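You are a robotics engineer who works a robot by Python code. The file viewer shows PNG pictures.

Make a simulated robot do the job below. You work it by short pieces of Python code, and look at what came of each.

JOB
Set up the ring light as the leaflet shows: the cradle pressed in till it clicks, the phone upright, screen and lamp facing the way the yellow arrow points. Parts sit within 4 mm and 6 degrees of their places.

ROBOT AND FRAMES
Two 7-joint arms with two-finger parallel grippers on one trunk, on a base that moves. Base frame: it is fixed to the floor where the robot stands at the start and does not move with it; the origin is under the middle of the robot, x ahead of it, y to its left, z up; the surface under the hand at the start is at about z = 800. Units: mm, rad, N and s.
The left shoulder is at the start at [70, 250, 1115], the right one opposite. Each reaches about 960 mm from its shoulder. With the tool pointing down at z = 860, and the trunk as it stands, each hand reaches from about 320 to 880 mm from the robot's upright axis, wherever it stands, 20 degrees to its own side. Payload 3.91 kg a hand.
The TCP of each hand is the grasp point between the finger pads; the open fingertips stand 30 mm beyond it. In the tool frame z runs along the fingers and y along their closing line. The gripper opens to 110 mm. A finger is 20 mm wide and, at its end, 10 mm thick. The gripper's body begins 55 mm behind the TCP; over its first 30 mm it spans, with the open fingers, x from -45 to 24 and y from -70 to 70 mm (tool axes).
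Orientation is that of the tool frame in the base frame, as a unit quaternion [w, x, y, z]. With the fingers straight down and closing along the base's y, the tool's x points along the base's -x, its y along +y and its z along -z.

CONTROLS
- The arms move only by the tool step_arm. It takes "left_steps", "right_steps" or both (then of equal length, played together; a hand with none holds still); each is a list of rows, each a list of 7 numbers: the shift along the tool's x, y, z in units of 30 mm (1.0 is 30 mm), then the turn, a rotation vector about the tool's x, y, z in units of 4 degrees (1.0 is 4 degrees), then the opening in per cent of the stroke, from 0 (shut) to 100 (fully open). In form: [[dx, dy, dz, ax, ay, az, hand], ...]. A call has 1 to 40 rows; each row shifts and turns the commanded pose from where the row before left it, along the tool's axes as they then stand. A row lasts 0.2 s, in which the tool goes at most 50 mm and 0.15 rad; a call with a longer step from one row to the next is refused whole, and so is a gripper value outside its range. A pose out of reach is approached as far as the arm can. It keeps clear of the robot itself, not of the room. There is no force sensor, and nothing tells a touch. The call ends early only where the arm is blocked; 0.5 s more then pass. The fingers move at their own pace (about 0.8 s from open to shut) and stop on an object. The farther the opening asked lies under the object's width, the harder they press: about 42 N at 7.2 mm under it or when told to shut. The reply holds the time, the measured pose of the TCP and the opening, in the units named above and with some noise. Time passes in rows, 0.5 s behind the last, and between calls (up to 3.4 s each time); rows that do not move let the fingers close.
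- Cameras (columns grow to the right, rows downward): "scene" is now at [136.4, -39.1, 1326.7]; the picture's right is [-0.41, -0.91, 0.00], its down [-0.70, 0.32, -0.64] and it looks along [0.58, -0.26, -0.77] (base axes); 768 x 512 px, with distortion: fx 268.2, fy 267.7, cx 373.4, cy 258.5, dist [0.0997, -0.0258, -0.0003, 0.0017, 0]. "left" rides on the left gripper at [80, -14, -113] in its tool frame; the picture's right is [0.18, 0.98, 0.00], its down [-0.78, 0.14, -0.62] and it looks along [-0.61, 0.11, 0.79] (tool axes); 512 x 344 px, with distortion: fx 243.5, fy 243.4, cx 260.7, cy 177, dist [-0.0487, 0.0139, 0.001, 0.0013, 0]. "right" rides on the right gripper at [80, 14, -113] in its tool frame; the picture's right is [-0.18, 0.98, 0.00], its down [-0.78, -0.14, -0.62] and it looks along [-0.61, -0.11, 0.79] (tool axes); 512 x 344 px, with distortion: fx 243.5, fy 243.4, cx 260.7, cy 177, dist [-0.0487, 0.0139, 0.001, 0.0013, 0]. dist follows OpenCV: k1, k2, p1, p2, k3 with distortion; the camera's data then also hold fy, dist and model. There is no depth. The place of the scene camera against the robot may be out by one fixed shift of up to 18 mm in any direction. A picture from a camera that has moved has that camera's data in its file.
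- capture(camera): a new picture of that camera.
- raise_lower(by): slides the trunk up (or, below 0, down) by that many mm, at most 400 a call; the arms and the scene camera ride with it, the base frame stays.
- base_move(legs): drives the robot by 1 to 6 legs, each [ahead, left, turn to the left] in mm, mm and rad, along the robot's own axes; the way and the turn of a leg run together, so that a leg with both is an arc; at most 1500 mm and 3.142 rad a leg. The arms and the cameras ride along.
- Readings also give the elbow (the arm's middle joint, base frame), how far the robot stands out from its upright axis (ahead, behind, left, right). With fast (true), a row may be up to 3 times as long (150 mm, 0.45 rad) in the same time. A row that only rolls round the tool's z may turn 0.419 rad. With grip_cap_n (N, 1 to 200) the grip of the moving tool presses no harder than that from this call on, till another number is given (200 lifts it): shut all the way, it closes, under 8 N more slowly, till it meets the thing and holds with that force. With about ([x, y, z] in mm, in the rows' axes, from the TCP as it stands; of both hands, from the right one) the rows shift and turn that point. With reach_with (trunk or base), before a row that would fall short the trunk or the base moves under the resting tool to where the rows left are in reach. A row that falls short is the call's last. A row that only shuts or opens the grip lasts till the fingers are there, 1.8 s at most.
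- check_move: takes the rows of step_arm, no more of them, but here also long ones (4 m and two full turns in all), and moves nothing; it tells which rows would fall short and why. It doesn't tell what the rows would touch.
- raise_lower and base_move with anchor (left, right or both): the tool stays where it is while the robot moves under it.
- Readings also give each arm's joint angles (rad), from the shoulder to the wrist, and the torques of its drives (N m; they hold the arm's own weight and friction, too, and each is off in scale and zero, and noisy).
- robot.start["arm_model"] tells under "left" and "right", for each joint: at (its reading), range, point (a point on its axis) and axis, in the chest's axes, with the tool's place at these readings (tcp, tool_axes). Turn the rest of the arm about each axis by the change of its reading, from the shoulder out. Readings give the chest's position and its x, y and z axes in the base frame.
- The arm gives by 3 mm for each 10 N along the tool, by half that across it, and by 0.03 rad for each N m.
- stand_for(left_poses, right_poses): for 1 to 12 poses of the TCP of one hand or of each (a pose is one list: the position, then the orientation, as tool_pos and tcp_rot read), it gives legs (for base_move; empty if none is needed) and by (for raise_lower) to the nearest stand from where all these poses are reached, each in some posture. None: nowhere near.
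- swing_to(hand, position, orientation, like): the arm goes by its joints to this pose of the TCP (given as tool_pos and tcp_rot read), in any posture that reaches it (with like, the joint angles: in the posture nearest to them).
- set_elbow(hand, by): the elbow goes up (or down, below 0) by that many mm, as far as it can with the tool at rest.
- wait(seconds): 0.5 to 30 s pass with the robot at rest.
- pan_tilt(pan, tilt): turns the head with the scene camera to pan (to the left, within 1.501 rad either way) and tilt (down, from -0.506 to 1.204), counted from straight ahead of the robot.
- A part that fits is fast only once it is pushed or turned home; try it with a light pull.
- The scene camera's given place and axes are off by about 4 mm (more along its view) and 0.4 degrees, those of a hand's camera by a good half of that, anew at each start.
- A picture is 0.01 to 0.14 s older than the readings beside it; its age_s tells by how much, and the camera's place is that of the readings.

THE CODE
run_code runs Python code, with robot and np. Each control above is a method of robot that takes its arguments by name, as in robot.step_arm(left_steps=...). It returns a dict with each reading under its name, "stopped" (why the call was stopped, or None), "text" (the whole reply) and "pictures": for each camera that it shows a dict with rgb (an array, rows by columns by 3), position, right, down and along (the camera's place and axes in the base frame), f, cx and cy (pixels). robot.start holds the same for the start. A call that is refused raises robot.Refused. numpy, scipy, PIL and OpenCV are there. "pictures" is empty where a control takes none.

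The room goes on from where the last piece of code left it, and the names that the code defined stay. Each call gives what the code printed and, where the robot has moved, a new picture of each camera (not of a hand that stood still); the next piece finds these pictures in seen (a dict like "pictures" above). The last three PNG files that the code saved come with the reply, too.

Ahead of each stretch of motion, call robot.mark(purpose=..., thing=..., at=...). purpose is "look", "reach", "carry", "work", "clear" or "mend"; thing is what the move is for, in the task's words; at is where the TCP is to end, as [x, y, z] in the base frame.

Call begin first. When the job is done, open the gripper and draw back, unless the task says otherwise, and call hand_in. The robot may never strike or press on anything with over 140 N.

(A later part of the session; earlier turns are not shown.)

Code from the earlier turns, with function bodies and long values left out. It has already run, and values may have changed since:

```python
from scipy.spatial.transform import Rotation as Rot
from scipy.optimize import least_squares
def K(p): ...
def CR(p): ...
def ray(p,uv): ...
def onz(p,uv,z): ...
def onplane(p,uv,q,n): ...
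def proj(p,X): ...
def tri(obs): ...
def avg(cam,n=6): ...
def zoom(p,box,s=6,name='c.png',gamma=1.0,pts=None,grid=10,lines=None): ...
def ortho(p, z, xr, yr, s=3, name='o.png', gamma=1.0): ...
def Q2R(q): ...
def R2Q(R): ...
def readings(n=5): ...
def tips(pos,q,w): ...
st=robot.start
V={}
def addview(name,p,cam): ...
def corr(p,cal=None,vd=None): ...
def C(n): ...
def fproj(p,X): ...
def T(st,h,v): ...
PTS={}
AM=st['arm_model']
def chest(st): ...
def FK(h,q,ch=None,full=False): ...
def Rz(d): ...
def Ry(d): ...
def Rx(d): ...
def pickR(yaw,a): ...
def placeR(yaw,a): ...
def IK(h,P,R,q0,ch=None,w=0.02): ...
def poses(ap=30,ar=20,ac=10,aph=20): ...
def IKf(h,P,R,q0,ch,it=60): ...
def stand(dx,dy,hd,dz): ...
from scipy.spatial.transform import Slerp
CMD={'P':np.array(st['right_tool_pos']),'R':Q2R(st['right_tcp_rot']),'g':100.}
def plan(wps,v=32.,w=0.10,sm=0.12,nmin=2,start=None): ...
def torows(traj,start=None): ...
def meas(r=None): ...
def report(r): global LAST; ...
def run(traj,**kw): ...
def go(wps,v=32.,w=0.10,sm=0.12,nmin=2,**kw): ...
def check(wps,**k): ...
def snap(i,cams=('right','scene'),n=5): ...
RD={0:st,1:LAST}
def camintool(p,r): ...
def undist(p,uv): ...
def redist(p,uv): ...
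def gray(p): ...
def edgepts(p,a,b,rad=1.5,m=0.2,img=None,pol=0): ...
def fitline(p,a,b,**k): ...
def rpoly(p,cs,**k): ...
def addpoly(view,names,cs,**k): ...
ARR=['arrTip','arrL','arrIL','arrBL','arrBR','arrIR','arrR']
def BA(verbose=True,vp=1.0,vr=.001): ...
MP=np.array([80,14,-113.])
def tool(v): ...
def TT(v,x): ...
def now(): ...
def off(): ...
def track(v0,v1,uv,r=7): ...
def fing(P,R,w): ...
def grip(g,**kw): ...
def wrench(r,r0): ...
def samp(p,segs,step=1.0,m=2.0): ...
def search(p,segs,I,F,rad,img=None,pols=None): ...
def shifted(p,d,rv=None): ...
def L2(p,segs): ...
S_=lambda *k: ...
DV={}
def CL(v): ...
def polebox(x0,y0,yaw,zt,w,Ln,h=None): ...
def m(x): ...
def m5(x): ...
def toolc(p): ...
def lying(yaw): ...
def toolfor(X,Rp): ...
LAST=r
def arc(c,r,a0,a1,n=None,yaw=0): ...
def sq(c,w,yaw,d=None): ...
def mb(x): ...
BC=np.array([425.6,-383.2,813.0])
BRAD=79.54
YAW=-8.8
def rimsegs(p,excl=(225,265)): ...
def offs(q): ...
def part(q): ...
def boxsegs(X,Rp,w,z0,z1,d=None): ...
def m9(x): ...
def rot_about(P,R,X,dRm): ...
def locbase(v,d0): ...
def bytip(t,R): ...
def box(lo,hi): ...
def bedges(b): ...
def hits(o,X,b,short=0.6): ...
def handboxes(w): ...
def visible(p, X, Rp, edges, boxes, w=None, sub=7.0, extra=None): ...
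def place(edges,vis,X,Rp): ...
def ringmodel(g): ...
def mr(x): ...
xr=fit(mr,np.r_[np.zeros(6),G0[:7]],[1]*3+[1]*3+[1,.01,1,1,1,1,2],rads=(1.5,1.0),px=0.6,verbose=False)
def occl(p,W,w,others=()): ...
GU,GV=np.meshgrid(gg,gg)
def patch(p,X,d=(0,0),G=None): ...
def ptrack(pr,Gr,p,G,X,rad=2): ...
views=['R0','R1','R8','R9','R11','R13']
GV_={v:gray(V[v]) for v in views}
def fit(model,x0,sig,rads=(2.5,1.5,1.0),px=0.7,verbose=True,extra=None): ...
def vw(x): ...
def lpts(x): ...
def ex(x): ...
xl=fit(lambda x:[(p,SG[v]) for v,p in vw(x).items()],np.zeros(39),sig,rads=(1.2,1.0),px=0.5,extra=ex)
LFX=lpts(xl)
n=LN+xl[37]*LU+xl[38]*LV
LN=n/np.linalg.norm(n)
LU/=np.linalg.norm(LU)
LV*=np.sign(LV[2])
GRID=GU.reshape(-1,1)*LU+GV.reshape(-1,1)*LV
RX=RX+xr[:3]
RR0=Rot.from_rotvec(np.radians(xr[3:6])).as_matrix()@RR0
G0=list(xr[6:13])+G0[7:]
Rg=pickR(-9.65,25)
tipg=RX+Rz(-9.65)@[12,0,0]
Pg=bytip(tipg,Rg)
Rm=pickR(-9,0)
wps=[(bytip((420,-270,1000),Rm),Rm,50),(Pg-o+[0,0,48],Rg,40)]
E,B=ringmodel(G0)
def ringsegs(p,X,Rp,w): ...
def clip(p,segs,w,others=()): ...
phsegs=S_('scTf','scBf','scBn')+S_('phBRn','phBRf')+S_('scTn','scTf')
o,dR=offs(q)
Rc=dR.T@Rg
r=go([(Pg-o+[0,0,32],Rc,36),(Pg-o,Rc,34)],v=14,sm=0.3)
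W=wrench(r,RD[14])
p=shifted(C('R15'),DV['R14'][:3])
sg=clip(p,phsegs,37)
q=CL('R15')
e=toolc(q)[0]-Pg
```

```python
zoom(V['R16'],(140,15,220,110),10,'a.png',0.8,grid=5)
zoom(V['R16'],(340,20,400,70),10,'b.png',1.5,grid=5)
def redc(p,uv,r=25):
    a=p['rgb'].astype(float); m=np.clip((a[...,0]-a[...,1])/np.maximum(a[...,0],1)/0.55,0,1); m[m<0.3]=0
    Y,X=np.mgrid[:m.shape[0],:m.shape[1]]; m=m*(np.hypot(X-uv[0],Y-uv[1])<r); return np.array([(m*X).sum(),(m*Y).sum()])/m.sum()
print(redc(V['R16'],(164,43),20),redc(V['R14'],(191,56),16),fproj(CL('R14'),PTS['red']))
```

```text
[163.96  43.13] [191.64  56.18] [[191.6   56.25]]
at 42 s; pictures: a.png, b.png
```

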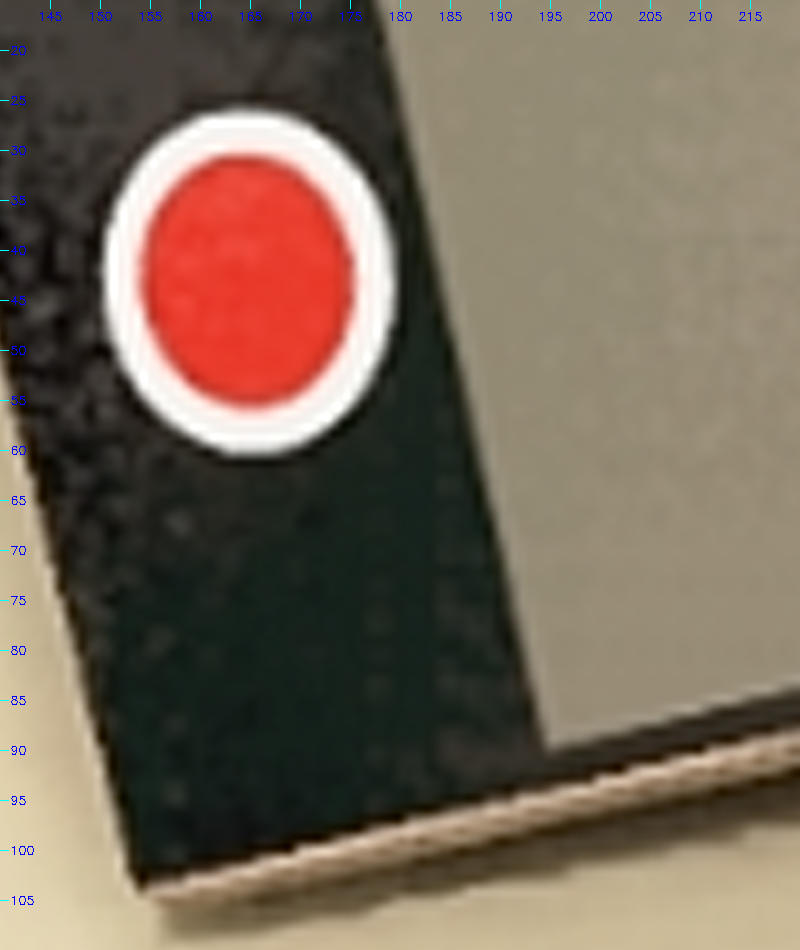

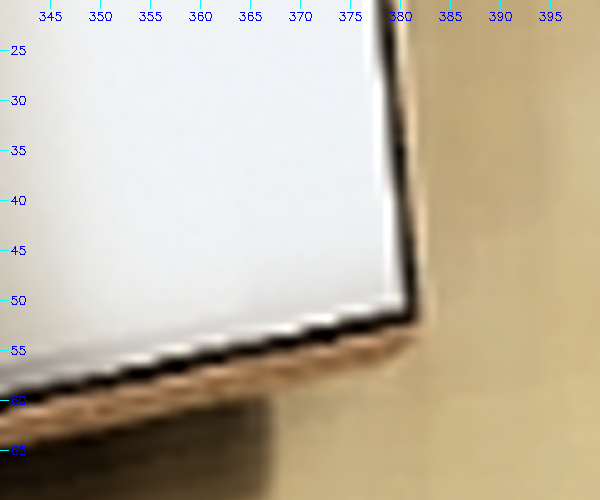

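```python
def pnp(p,X,uv,sp=2.5,sr=.12,px=0.4):
    X=np.array(X);uv=np.array(uv,float);sig=np.r_[[sp]*3,[sr]*3]
    f=lambda z:np.r_[z,((fproj(shifted(p,z[:3]*sp,z[3:]*sr),X)-uv)/px).ravel()]
    s=least_squares(f,np.zeros(6),loss='soft_l1',f_scale=1.5); sd=np.sqrt(np.diag(np.linalg.inv(s.jac.T@s.jac)))*sig
    print('pnp',s.x*sig,'sd',sd,'rms px',np.sqrt(np.mean(s.fun[6:]**2))*px,'n',len(X)); return s.x*sig
DV['R16']=pnp(C('R16'),[PTS[k] for k in('red','scBf','phBRf','phTLf')],[(163.96,43.13),(194.6,90.3),(153.4,104),(381.7,52)])
q=CL('R16'); print(toolc(q)[0]-Pg)
vis=visible(q,RX,RR0,E,B,26)
def mh(x): return [(q,place(E,vis,RX+x[:3],Rot.from_rotvec(np.radians(x[3:6])).as_matrix()@RR0))]
xh=fit(mh,np.zeros(6),[.7,1.5,.3,.5,.3,.7],rads=(2,1.2,1.0),px=0.6,verbose=2)
zoom(q,(205,105,320,210),9,'a.png',0.5,lines=L2(*mh(xh)[0]))
P,R=toolc(q); HP=R.T@(RX+xh[:3]-P); HR=R.T@Rot.from_rotvec(np.radians(xh[3:6])).as_matrix()@RR0; print(HP,np.degrees(Rot.from_matrix(HR).as_euler('xyz')))
PT=np.array([425.2,-382.4,974.5])
o=np.array([-4.5,-1.8,0])
Pl=CMD['P']+[0,0,45]
Pm,Rm=toolfor((445,-250,975),Rz(YAW)@Ry(40)); P1,R1_=toolfor(PT+[0,0,22],Rz(YAW)@Ry(8)); P2,R2_=toolfor(PT+[0,0,6],Rz(YAW)); P3,_=toolfor(PT+[0,0,-35],Rz(YAW))
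wps=[(Pl,CMD['R']),(Pm,Rm),(P1-o,R1_)]
check(wps+[(P2-o,R2_),(P3-o,R2_)])
for P,R,g in plan(wps,sm=0.25): 
    X=P+R@HP;Rp=R@HR; print(X.round(),(X+Rp@[0,0,227]).round(),(X+Rp@[0,-97,130]).round(),(P+R@MP).round())
```

```text
pnp [ 0.49 -0.11 -1.13  0.01 -0.01 -0.06] sd [0.36 0.41 0.35 0.12 0.12 0.09] rms px 0.27269450950427626 n 4
[-0.53  0.16 -0.45]
x [-0.09  0.04  1.38  0.09 -0.05  0.01] 
sd [0.09 0.14 0.51 0.33 0.23 0.24]
  res [0.0, -0.21, 0.12, -0.41, 0.23, 0.16, 0.27, -0.18, -0.04]
[13.52 -0.05 29.36] [-179.59  -64.25  179.64]
every row is in reach
[ 487. -137.  826.] [ 711. -174.  829.] [ 600. -254.  827.] [ 489. -123.  983.]
[ 487. -138.  848.] [ 711. -176.  854.] [ 599. -255.  851.] [ 487. -124. 1005.]
[ 483. -146.  867.] [ 707. -183.  887.] [ 595. -263.  878.] [ 474. -131. 1024.]
[ 479. -158.  880.] [ 699. -194.  920.] [ 589. -275.  903.] [ 455. -140. 1035.]
[ 474. -171.  892.] [ 689. -206.  954.] [ 582. -287.  927.] [ 436. -151. 1044.]
[ 469. -183.  905.] [ 678. -217.  987.] [ 573. -299.  951.] [ 417. -161. 1052.]
[ 464. -196.  918.] [ 664. -228. 1019.] [ 563. -310.  976.] [ 398. -171. 1059.]
[ 459. -209.  931.] [ 649. -239. 1051.] [ 553. -322. 1000.] [ 381. -182. 1065.]
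[ 455. -221.  944.] [ 633. -250. 1082.] [ 542. -333. 1023.] [ 364. -193. 1070.]
[ 451. -234.  957.] [ 614. -260. 1113.] [ 529. -345. 1046.] [ 348. -204. 1073.]
[ 446. -248.  970.] [ 595. -271. 1140.] [ 517. -357. 1067.] [ 333. -216. 1075.]
[ 443. -267.  977.] [ 575. -287. 1161.] [ 504. -375. 1082.] [ 321. -233. 1070.]
[ 441. -289.  980.] [ 554. -307. 1176.] [ 491. -395. 1092.] [ 310. -254. 1062.]
[ 438. -311.  984.] [ 533. -326. 1190.] [ 477. -416. 1102.] [ 300. -275. 1052.]
[ 436. -334.  988.] [ 510. -345. 1202.] [ 463. -436. 1110.] [ 292. -297. 1042.]
[ 433. -356.  992.] [ 487. -365. 1212.] [ 449. -457. 1118.] [ 285. -319. 1032.]
[ 431. -373.  995.] [ 469. -379. 1219.] [ 438. -473. 1123.] [ 280. -336. 1024.]
[ 430. -381.  996.] [ 461. -385. 1221.] [ 433. -479. 1125.] [ 278. -343. 1020.]
at 42 s; pictures: scene, a.png
```

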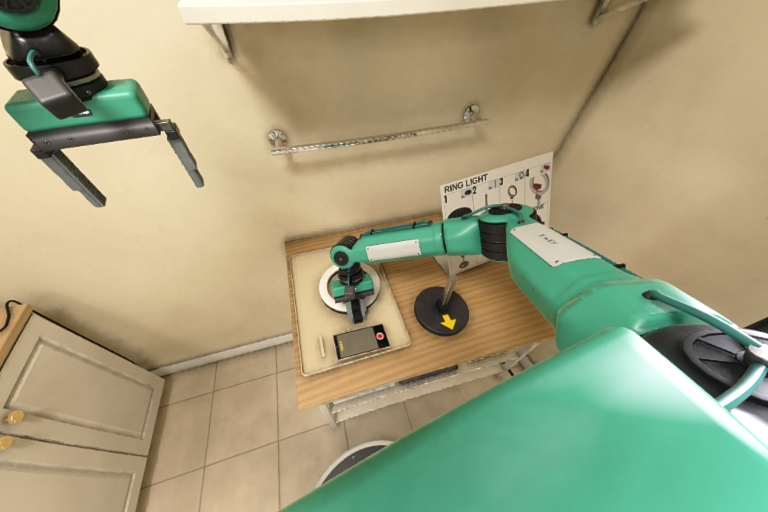

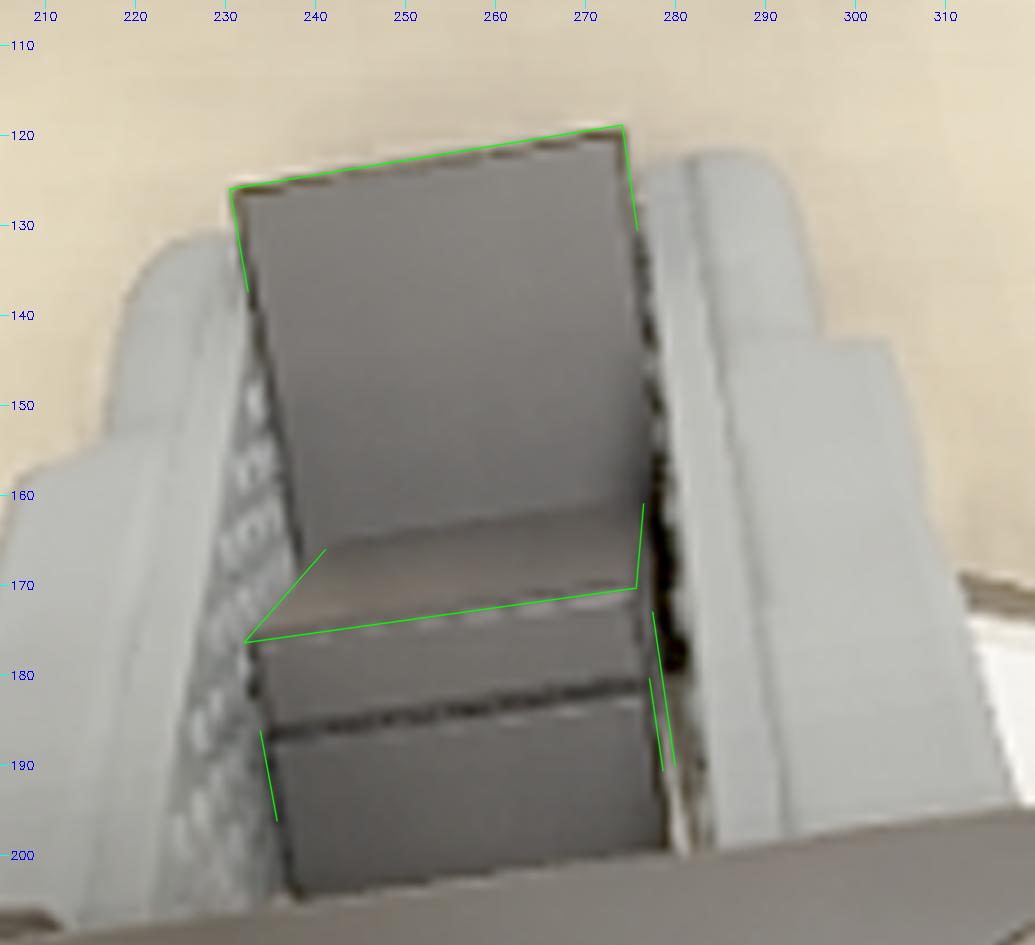

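```python
P,R=toolc(q); HP=R.T@(RX+[xh[0],xh[1],0.4]-P)
Pm,Rm=toolfor((445,-250,992),Rz(YAW)@Ry(40)); P1,R1_=toolfor(PT+[0,0,22],Rz(YAW)@Ry(8)); P3,_=toolfor(PT+[0,0,-30],Rz(YAW))
wps=[(Pl,CMD['R']),(Pm,Rm),(P1-o,R1_)]
robot.mark(purpose='carry',thing='ring lamp',at=P3.tolist())
r=go(wps,v=28,w=0.09,sm=0.25)
snap(17); RD[17]=LAST
zoom(V['R17'],(190,60,350,215),7,'a.png',0.5)
zoom(V['S17'],(410,190,520,340),7,'b.png',0.7)
```

```text
t 46.2 stopped None P [ 411.6 -379.6 1023.2] err [-0.47 -1.88 -1.  ] roterr [0.25 0.11 0.17] w 26.2
 q [1.019, 1.525, -1.817, 2.508, -0.225, -1.124, 1.791] tau [8.36, 13.54, 6.4, 5.46, -1.18, -0.32, -0.04] elbow [96.2, -649.0, 1292.6] chest [5.6, -5.3, 1316.6]
at 46 s; pictures: scene, right, a.png, b.png
```

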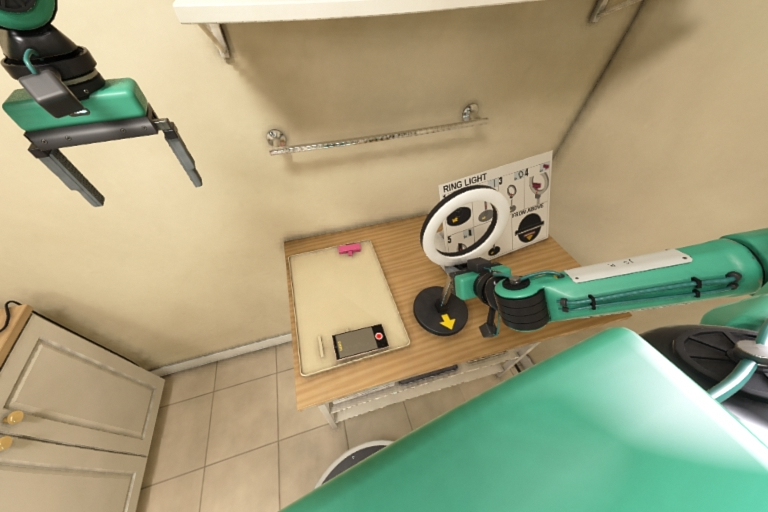

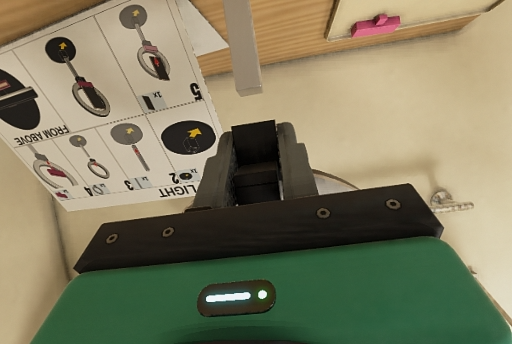

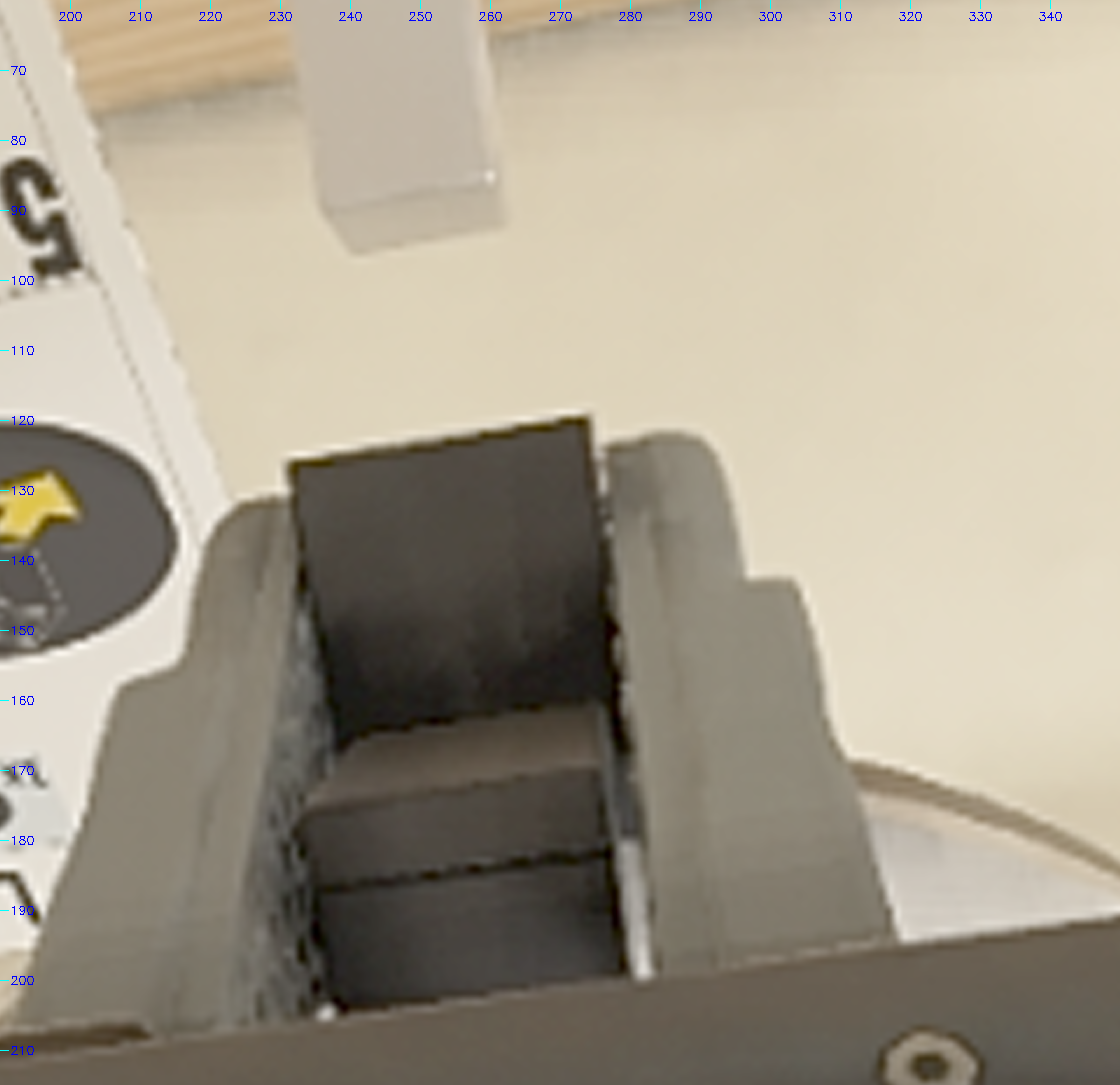

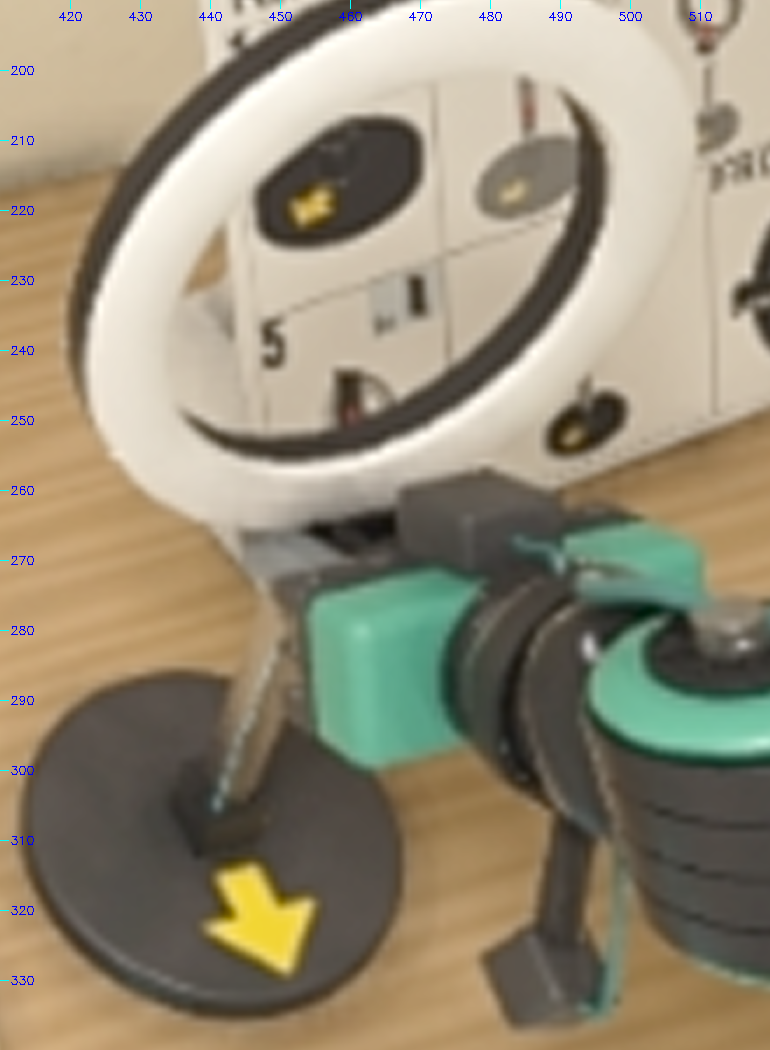

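```python
LREF=[('R9',X) for X in LFX]
def locleaf(v,w,d0=(-4.5,-1,0),others=(),mask=None):
    p=shifted(C(v),np.array(d0,float)); G=gray(p); tot=np.r_[d0,0,0,0].astype(float)
    for rad in (3,1):
        Xs=[];us=[]
        for rv,X in LREF:
            if occl(p,X+GRID[::4],w,others).any(): continue
            uv,e=ptrack(CL(rv),GV_[rv],p,G,X,rad)
            if e<0.3: Xs.append(X);us.append(uv)
        d=pnp(shifted(C(v),np.array(d0,float)),Xs,us,sp=3,sr=.15,px=0.25); tot=d+np.r_[d0,0,0,0]; p=shifted(C(v),tot[:3],tot[3:])
    DV[v]=tot; print('DV',tot); return p
q=locleaf('R17',26)
X,Rp=part(q); print('mouth',X,Rz(-YAW)@(X-PT),np.degrees(Rot.from_matrix(Rz(-YAW)@Rp).as_rotvec()))
pc=[(235.3,90),(261.3,85.3),(262.7,92.3),(240.3,96.4)]
print(fproj(q,[a for a,b in sq(PT,15.6,YAW)]))
print([tri([(q,a),(CL('R13'),b)]) for a,b in zip(pc,[(251.8,128.3),(270.7,125.5),(273.3,138),(255.2,141.2)])])
zoom(q,(205,0,300,135),8,'a.png',0.9,lines=L2(q,boxsegs(PT,Rz(YAW),15.6,-100,0)))
```

```text
pnp [-0.62  0.07 -0.42  0.04  0.1   0.35] sd [0.68 0.34 0.61 0.05 0.09 0.07] rms px 0.0739498817734986 n 43
pnp [-0.5   0.04 -0.46  0.04  0.1   0.34] sd [0.62 0.33 0.59 0.05 0.08 0.06] rms px 0.06852921614996639 n 45
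DV [-5.   -0.96 -0.46  0.04  0.1   0.34]
mouth [ 425.23 -382.6   995.55] [ 0.06 -0.2  21.05] [0.37 8.24 0.36]
[[235.44  88.09]
 [260.77  83.39]
 [262.94  90.46]
 [239.98  94.64]]
[(array([ 414.49, -388.49,  976.18]), [[0.2, -0.0], [-0.1, 0.0]]), (array([ 417.26, -373.2 ,  976.12]), [[-0.2, 0.0], [0.2, -0.0]]), (array([ 431.63, -375.52,  976.35]), [[0.3, -0.1], [-0.2, 0.0]]), (array([ 429.87, -390.8 ,  976.21]), [[-0.1, 0.0], [0.1, -0.0]])]
at 46 s; pictures: a.png
```

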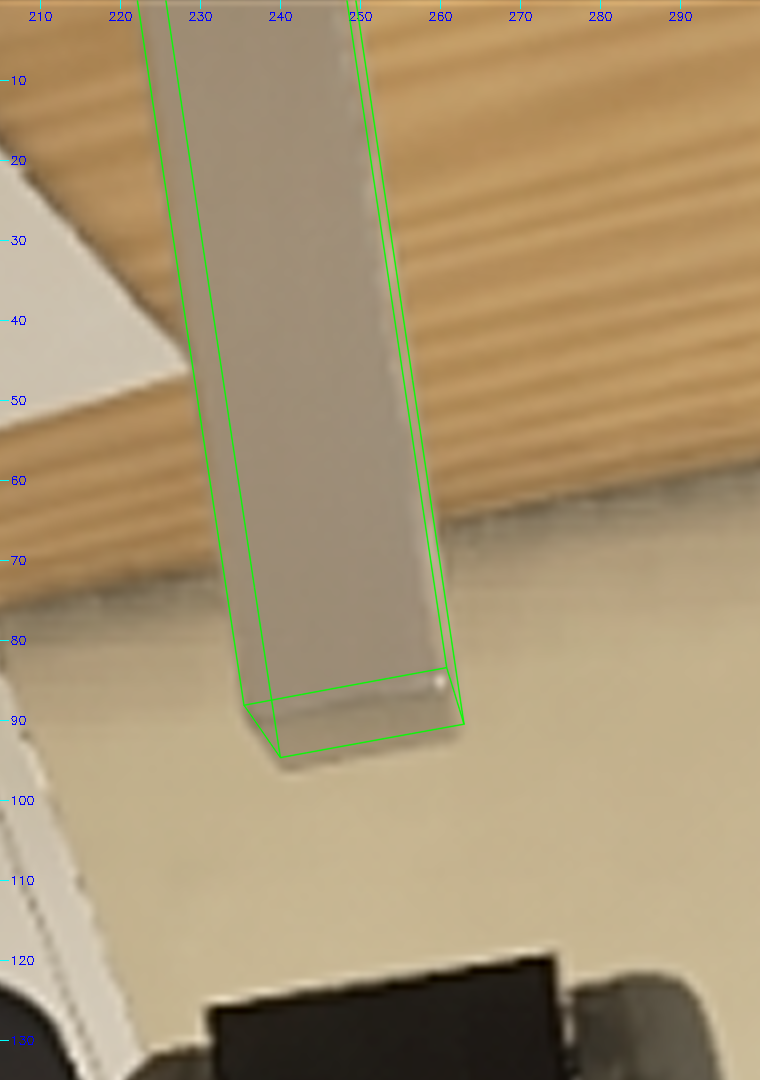

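```python
def locscene(v,sg=None):
    s=C(v); sg=sg or (arc(BC,BRAD,10,70)+S_(*ARR,ARR[0])+S_('phBRn','phBRf')+S_('scBn','scBf')+S_('scTn','scTf'))
    ds=fit(lambda x:[(shifted(s,x[:3]),sg)],np.zeros(3),[2]*3,rads=(1.5,1.0)); DV[v]=np.r_[ds,0,0,0]; return CL(v)
s=locscene('S14')
def polesegs(top):
    b=np.array([425.6,-383.1,825]); z=(top-b)/np.linalg.norm(top-b); R=Rz(YAW); R=Rot.from_rotvec(np.cross([0,0,1],z)).as_matrix()@R
    return boxsegs(np.array(top),R,15.2,-128,0)
zoom(s,(430,262,470,315),18,'a.png',0.8,grid=5,lines=L2(s,polesegs(np.array([424.0,-382.2,975.6]))))
zoom(s,(430,262,470,315),18,'b.png',0.8,grid=5)
```

```text
x [ 0.26 -1.03  0.77] 
sd [0.63 0.36 1.29]
at 46 s; pictures: a.png, b.png
```

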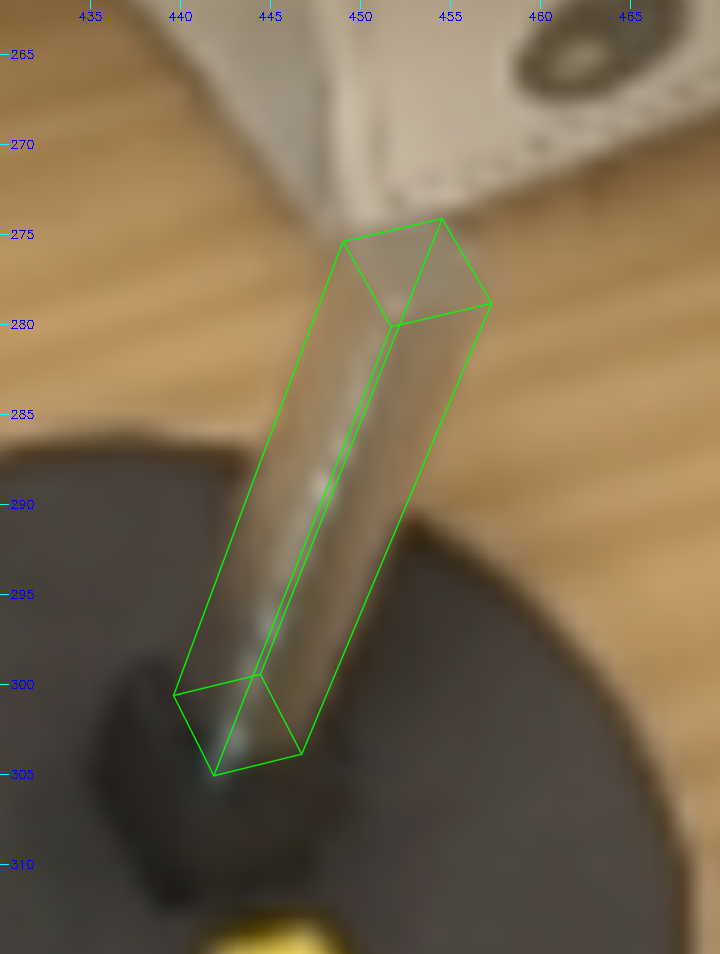

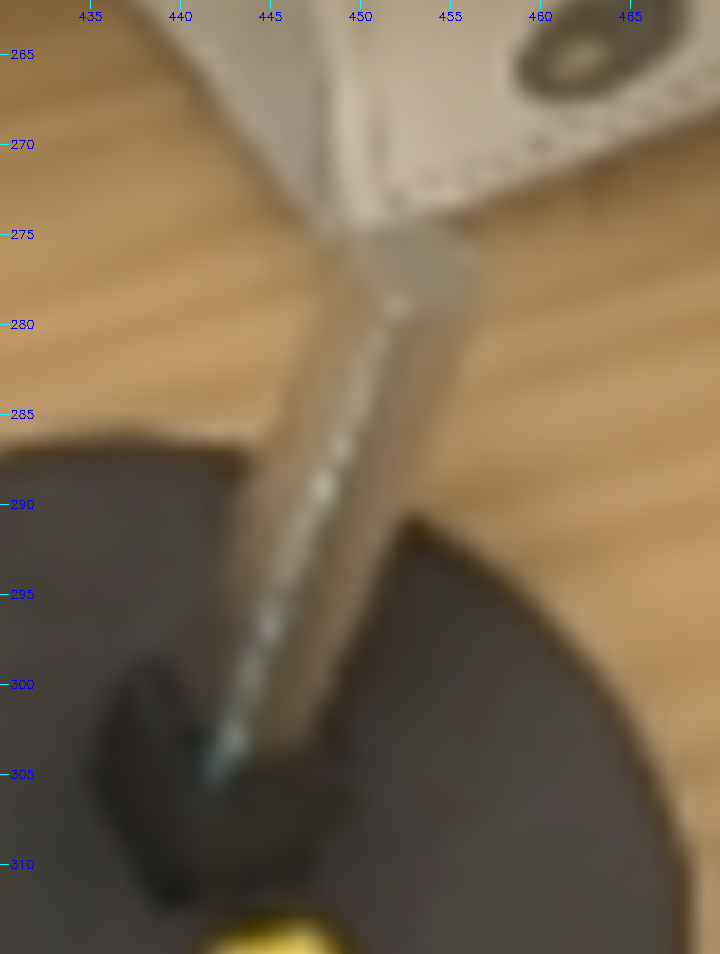

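```python
PT=np.array([424.4,-382.3,975.5])
o,dR=offs(q); print(o)
P2,R2_=toolfor(PT+[0,0,4],Rz(YAW))
r=go([(P2-o,dR.T@R2_)],v=10,w=0.05)
snap(18); RD[18]=LAST
q=locleaf('R18',26,DV['R17'][:3])
X,Rp=part(q); print('mouth',X,Rz(-YAW)@(X-PT),np.degrees(Rot.from_matrix(Rz(-YAW)@Rp).as_rotvec()))
zoom(q,(205,40,310,150),9,'a.png',0.9,lines=L2(q,boxsegs(PT,Rz(YAW),15.6,-100,0)+boxsegs(X,Rp,25.8,0,30)))
```

```text
[-4.4  -2.32 -0.87]
t 47.4 stopped None P [ 407.8 -378.8 1004.8] err [ 0.27 -2.26 -0.52] roterr [ 0.01 -0.06 -0.08] w 26.2
 q [0.918, 1.466, -1.88, 2.454, -0.539, -1.222, 1.955] tau [7.29, 11.5, 5.54, 6.05, -1.27, -0.58, -0.02] elbow [115.8, -647.0, 1275.3] chest [7.0, -0.1, 1318.0]
pnp [-1.21  0.87 -1.16  0.1   0.05  0.32] sd [0.65 0.33 0.56 0.05 0.08 0.07] rms px 0.19493813710138952 n 42
pnp [-1.23  0.87 -1.21  0.1   0.04  0.33] sd [0.65 0.34 0.57 0.05 0.09 0.07] rms px 0.10134184525985154 n 41
DV [-6.23 -0.09 -1.67  0.1   0.04  0.33]
mouth [ 424.27 -381.32  979.61] [-0.28  0.95  4.11] [-0.14 -0.18 -0.12]
at 47 s; pictures: scene, right, a.png
```

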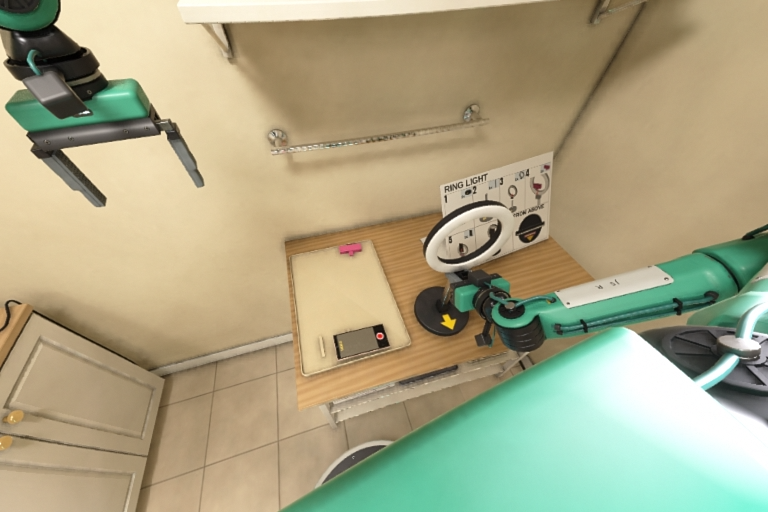

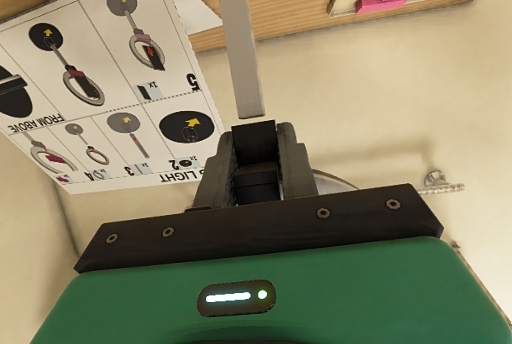

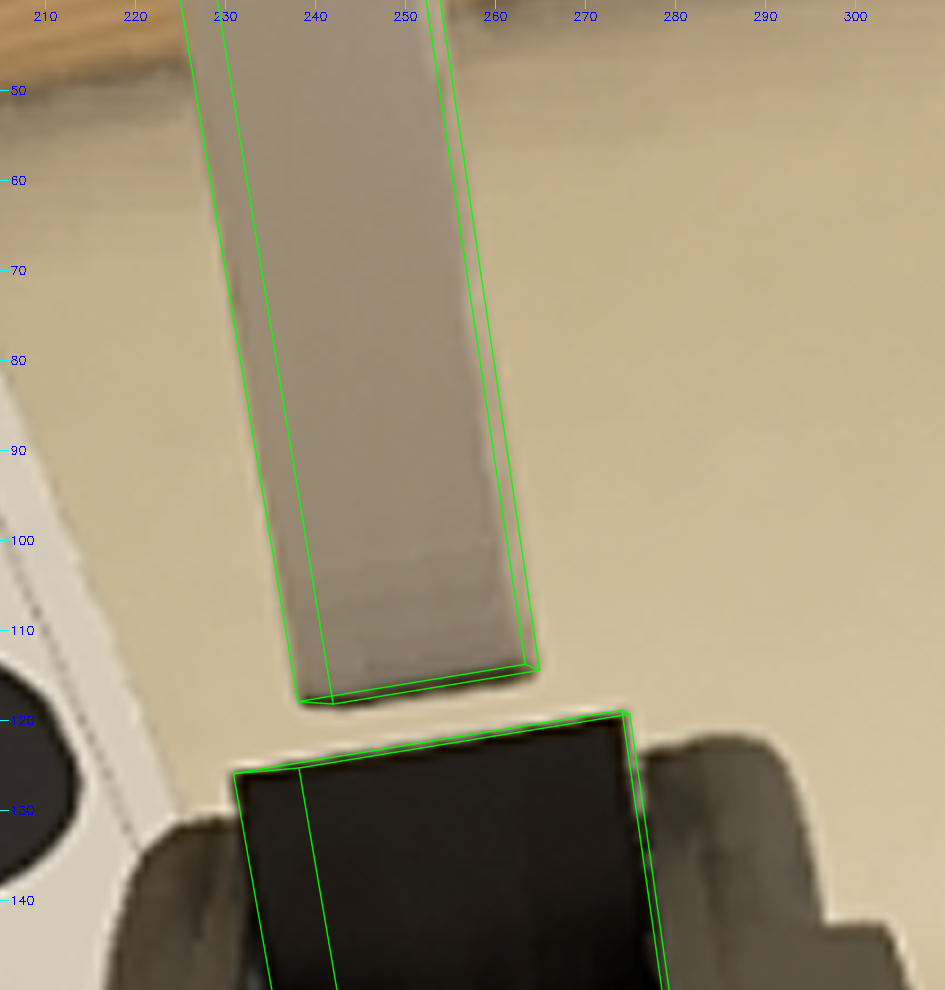

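```python
cv_=Rz(YAW)@np.array([0.4,-0.9,0]); Pn=CMD['P']+cv_; Rn=CMD['R']
r=run([(Pn+[0,0,-1.5],Rn,0),(Pn+[0,0,-5],Rn,0),(Pn+[0,0,-10],Rn,0),(Pn+[0,0,-15],Rn,0)]); W=wrench(r,RD[18]); print(W)
if W[2]<8:
    robot.mark(purpose='work',thing='ring lamp',at=(CMD['P']+[0,0,-20]).tolist())
    r=go([(CMD['P']+[0.4,0,-23],Rn,0)],v=7); print(wrench(r,RD[18]))
snap(19); RD[19]=LAST
q=locleaf('R19',26,DV['R18'][:3])
X,Rp=part(q); print('mouth',X,Rz(-YAW)@(X-PT),np.degrees(Rot.from_matrix(Rz(-YAW)@Rp).as_rotvec()))
zoom(q,(190,60,350,215),7,'a.png',0.6)
```

```text
t 49.1 stopped None P [ 407.2 -378.7  990.8] err [-0.59 -1.21  0.48] roterr [ 0.01 -0.06 -0.08] w 26.2
 q [0.942, 1.433, -1.939, 2.417, -0.567, -1.236, 1.986] tau [7.72, 9.98, 5.77, 6.01, -1.23, -0.61, -0.02] elbow [124.8, -643.1, 1270.6] chest [5.7, -0.8, 1318.6]
[-2.81 -4.34  2.07  0.45  0.08  0.85]
t 50.8 stopped None P [ 408.5 -375.9  972.6] err [0.31 1.59 5.28] roterr [-0.16 -0.71  0.11] w 26.2
 q [0.908, 1.395, -1.944, 2.37, -0.613, -1.251, 2.025] tau [1.88, 8.33, -0.06, 2.17, 1.18, 1.13, 0.08] elbow [136.2, -641.2, 1258.3] chest [2.1, 0.2, 1318.1]
[-2.93 -3.1  21.02  0.14  0.42  0.27]
pnp [ 0.1  -0.64 -0.47  0.01  0.    0.24] sd [0.51 0.28 0.51 0.04 0.08 0.06] rms px 0.5149150801747315 n 49
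pnp [ 0.27 -0.19 -0.27 -0.02  0.07  0.2 ] sd [0.49 0.28 0.51 0.04 0.08 0.06] rms px 0.30634203521855996 n 49
DV [-5.95 -0.28 -1.94 -0.02  0.07  0.2 ]
mouth [ 424.43 -380.86  947.84] [ -0.19   1.42 -27.66] [-0.25 -1.01 -0.14]
at 51 s; pictures: scene, right, a.png
```

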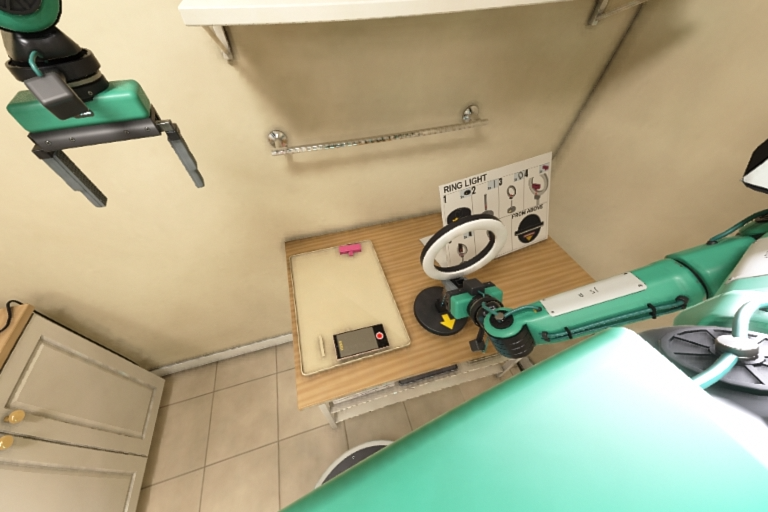

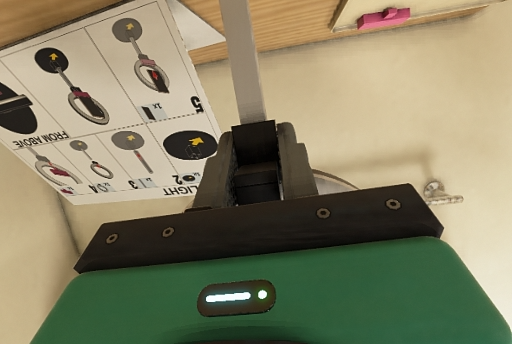

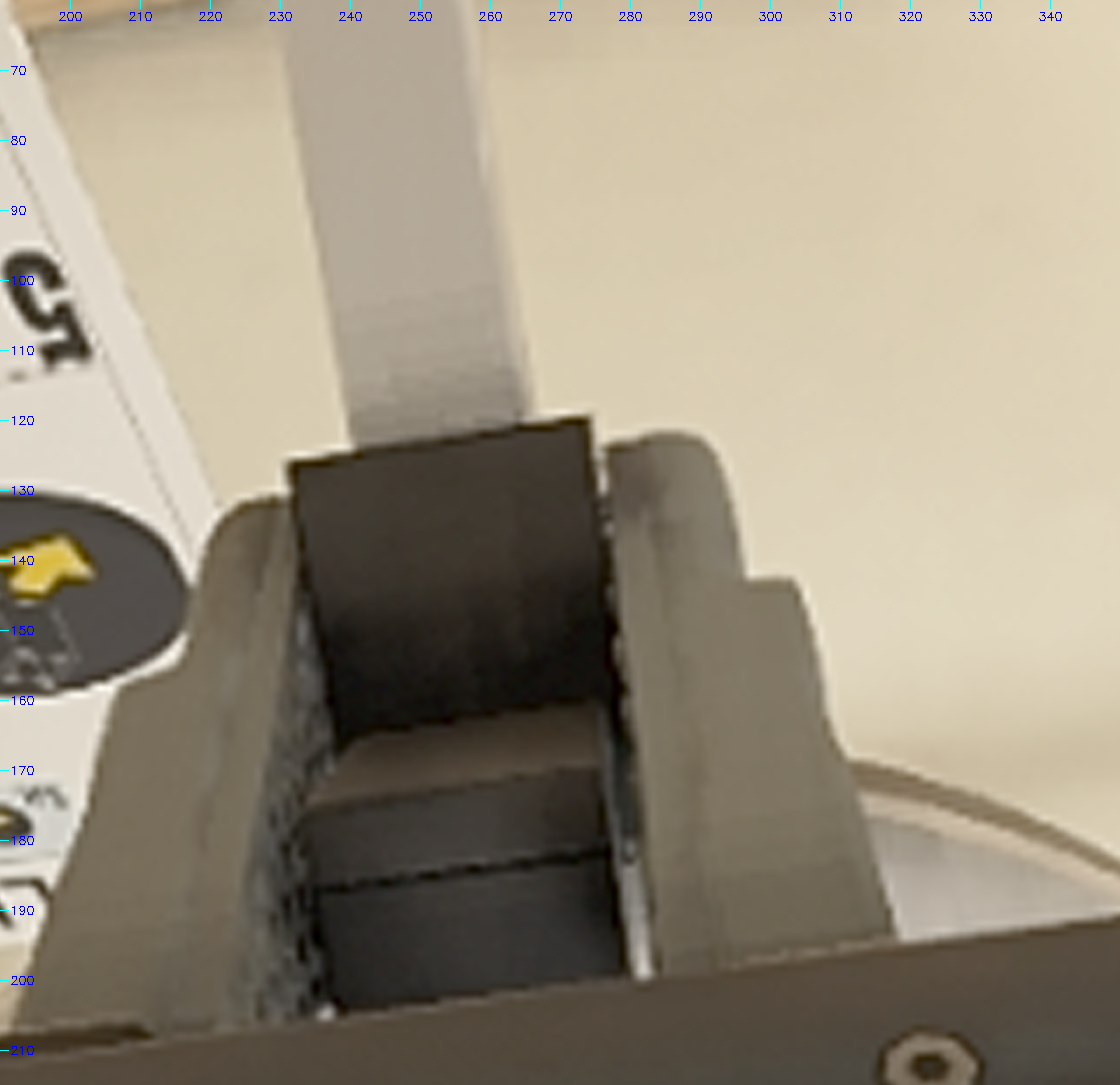

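```python
rng=np.array(AM['right']['range']); mid=rng.mean(1); half=(rng[:,1]-rng[:,0])/2
def jac(q,ch):
    p,r,pts,ax=FK('right',q,ch,True); return p,r,pts,np.vstack([np.cross(ax,p-pts).T/1000,ax.T])
def follow(q,traj,ch,k=0.0,tgt=mid,pw=1,Wt=None):
    out=[]; q=np.array(q,float); Wt=np.ones(7) if Wt is None else Wt
    for P,R,*_ in traj:
        for it in range(4):
            p,r,pts,J=jac(q,ch); e=np.r_[(P-p)/1000,Rot.from_matrix(R@r.T).as_rotvec()]
            Ji=(Wt[:,None]*J.T)@np.linalg.inv((J*Wt)@J.T+1e-5*np.eye(6)); dq=Ji@e
            if it<2:
                u=(tgt-q)/half; dq+=(np.eye(7)-Ji@J)@(k*np.sign(u)*np.abs(u)**pw/(half if pw>1 else 1/half))
            q=np.clip(q+dq,rng[:,0],rng[:,1])
        p,r,pts,J=jac(q,ch); out.append((q.copy(),pts,np.linalg.norm(P-p)))
    return out
pairs_=[(0,1,10),(1,2,9),(7,8,13),(8,9,7),(9,10,5),(10,11,5),(12,13,10),(13,14,17),(14,16,6),(16,17,18),(17,18,4),(18,19,9)]
def seg(a,b,n):
    ch=chest(RD[b]); p0,r0=FK('right',RD[a]['right_joint angles'],ch); p1,r1=FK('right',RD[b]['right_joint angles'],ch)
    sl=Slerp([0,1],Rot.from_matrix([r0,r1])); return [(p0+(p1-p0)*f,sl(f).as_matrix()) for f in np.linspace(0,1,n+1)[1:]],ch
def swerr(**k):
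    out=[]
    for a,b,n in pairs_:
        tj,ch=seg(a,b,n); q,pts,_=follow(RD[a]['right_joint angles'],tj,ch,**k)[-1]
        e=pts[3]-FK('right',RD[b]['right_joint angles'],ch,True)[2][3]; out.append(np.linalg.norm(e)*np.sign(e[2]))
    return np.array(out).round()
print('none',swerr())
for k in (0.01,0.03):
    print(k,'mid',swerr(k=k)); print(k,'start',swerr(k=k,tgt=np.array(st['right_joint angles']))); print(k,'cubic',swerr(k=k*3,pw=3))
print(robot.check_move(right_steps=[[0,0,-1,0,0,0,40]]))
s=C('S17'); print('cabinet floor',onz(s,[(165,378),(130,500)],0).round(),'table leg',onz(s,[(332,428)],0).round())
print('cab top',tri([(s,(34,312)),(C('S0'),(-0.,294))]))
```

```text
none [-67.   1.   2.   1.  -3.   1.   1.  -9.   2.  -0.   0.  -2.]
0.01 mid [-69. -19.  -6.  -6.  -9.  -8.  -3. -55. -18.  -6.  -3. -15.]
0.01 start [-68. -14.  -3.  -2.  -6.  -3.  -1. -37. -10.  -4.  -1.  -8.]
0.01 cubic [-60.   7.   2.  -0.  -5.  -1.   0. -12.   1.  -1.  -0.  -6.]
0.03 mid [ -71.  -50.  -19.  -16.  -20.  -22.   -9. -114.  -54.  -15.   -9.  -32.]
0.03 start [-70. -37. -11.  -8. -11. -10.  -4. -70. -29.  -8.  -4. -17.]
0.03 cubic [-44.  17.   2.  -3.  -7.  -5.  -1. -16.  -1.  -2.  -2. -11.]
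{'stopped': None, 'text': 'every row is in reach', 'every row is in reach': '', 'pictures': {}}
cabinet floor [[1008.  777.    0.]
 [ 543.  878.    0.]] table leg [421.  61.   0.]
cab top (array([1815.49, 1519.6 ,  -52.74]), [[0.5, -0.3], [-0.5, 0.3]])
at 51 s; pictures: scene
```

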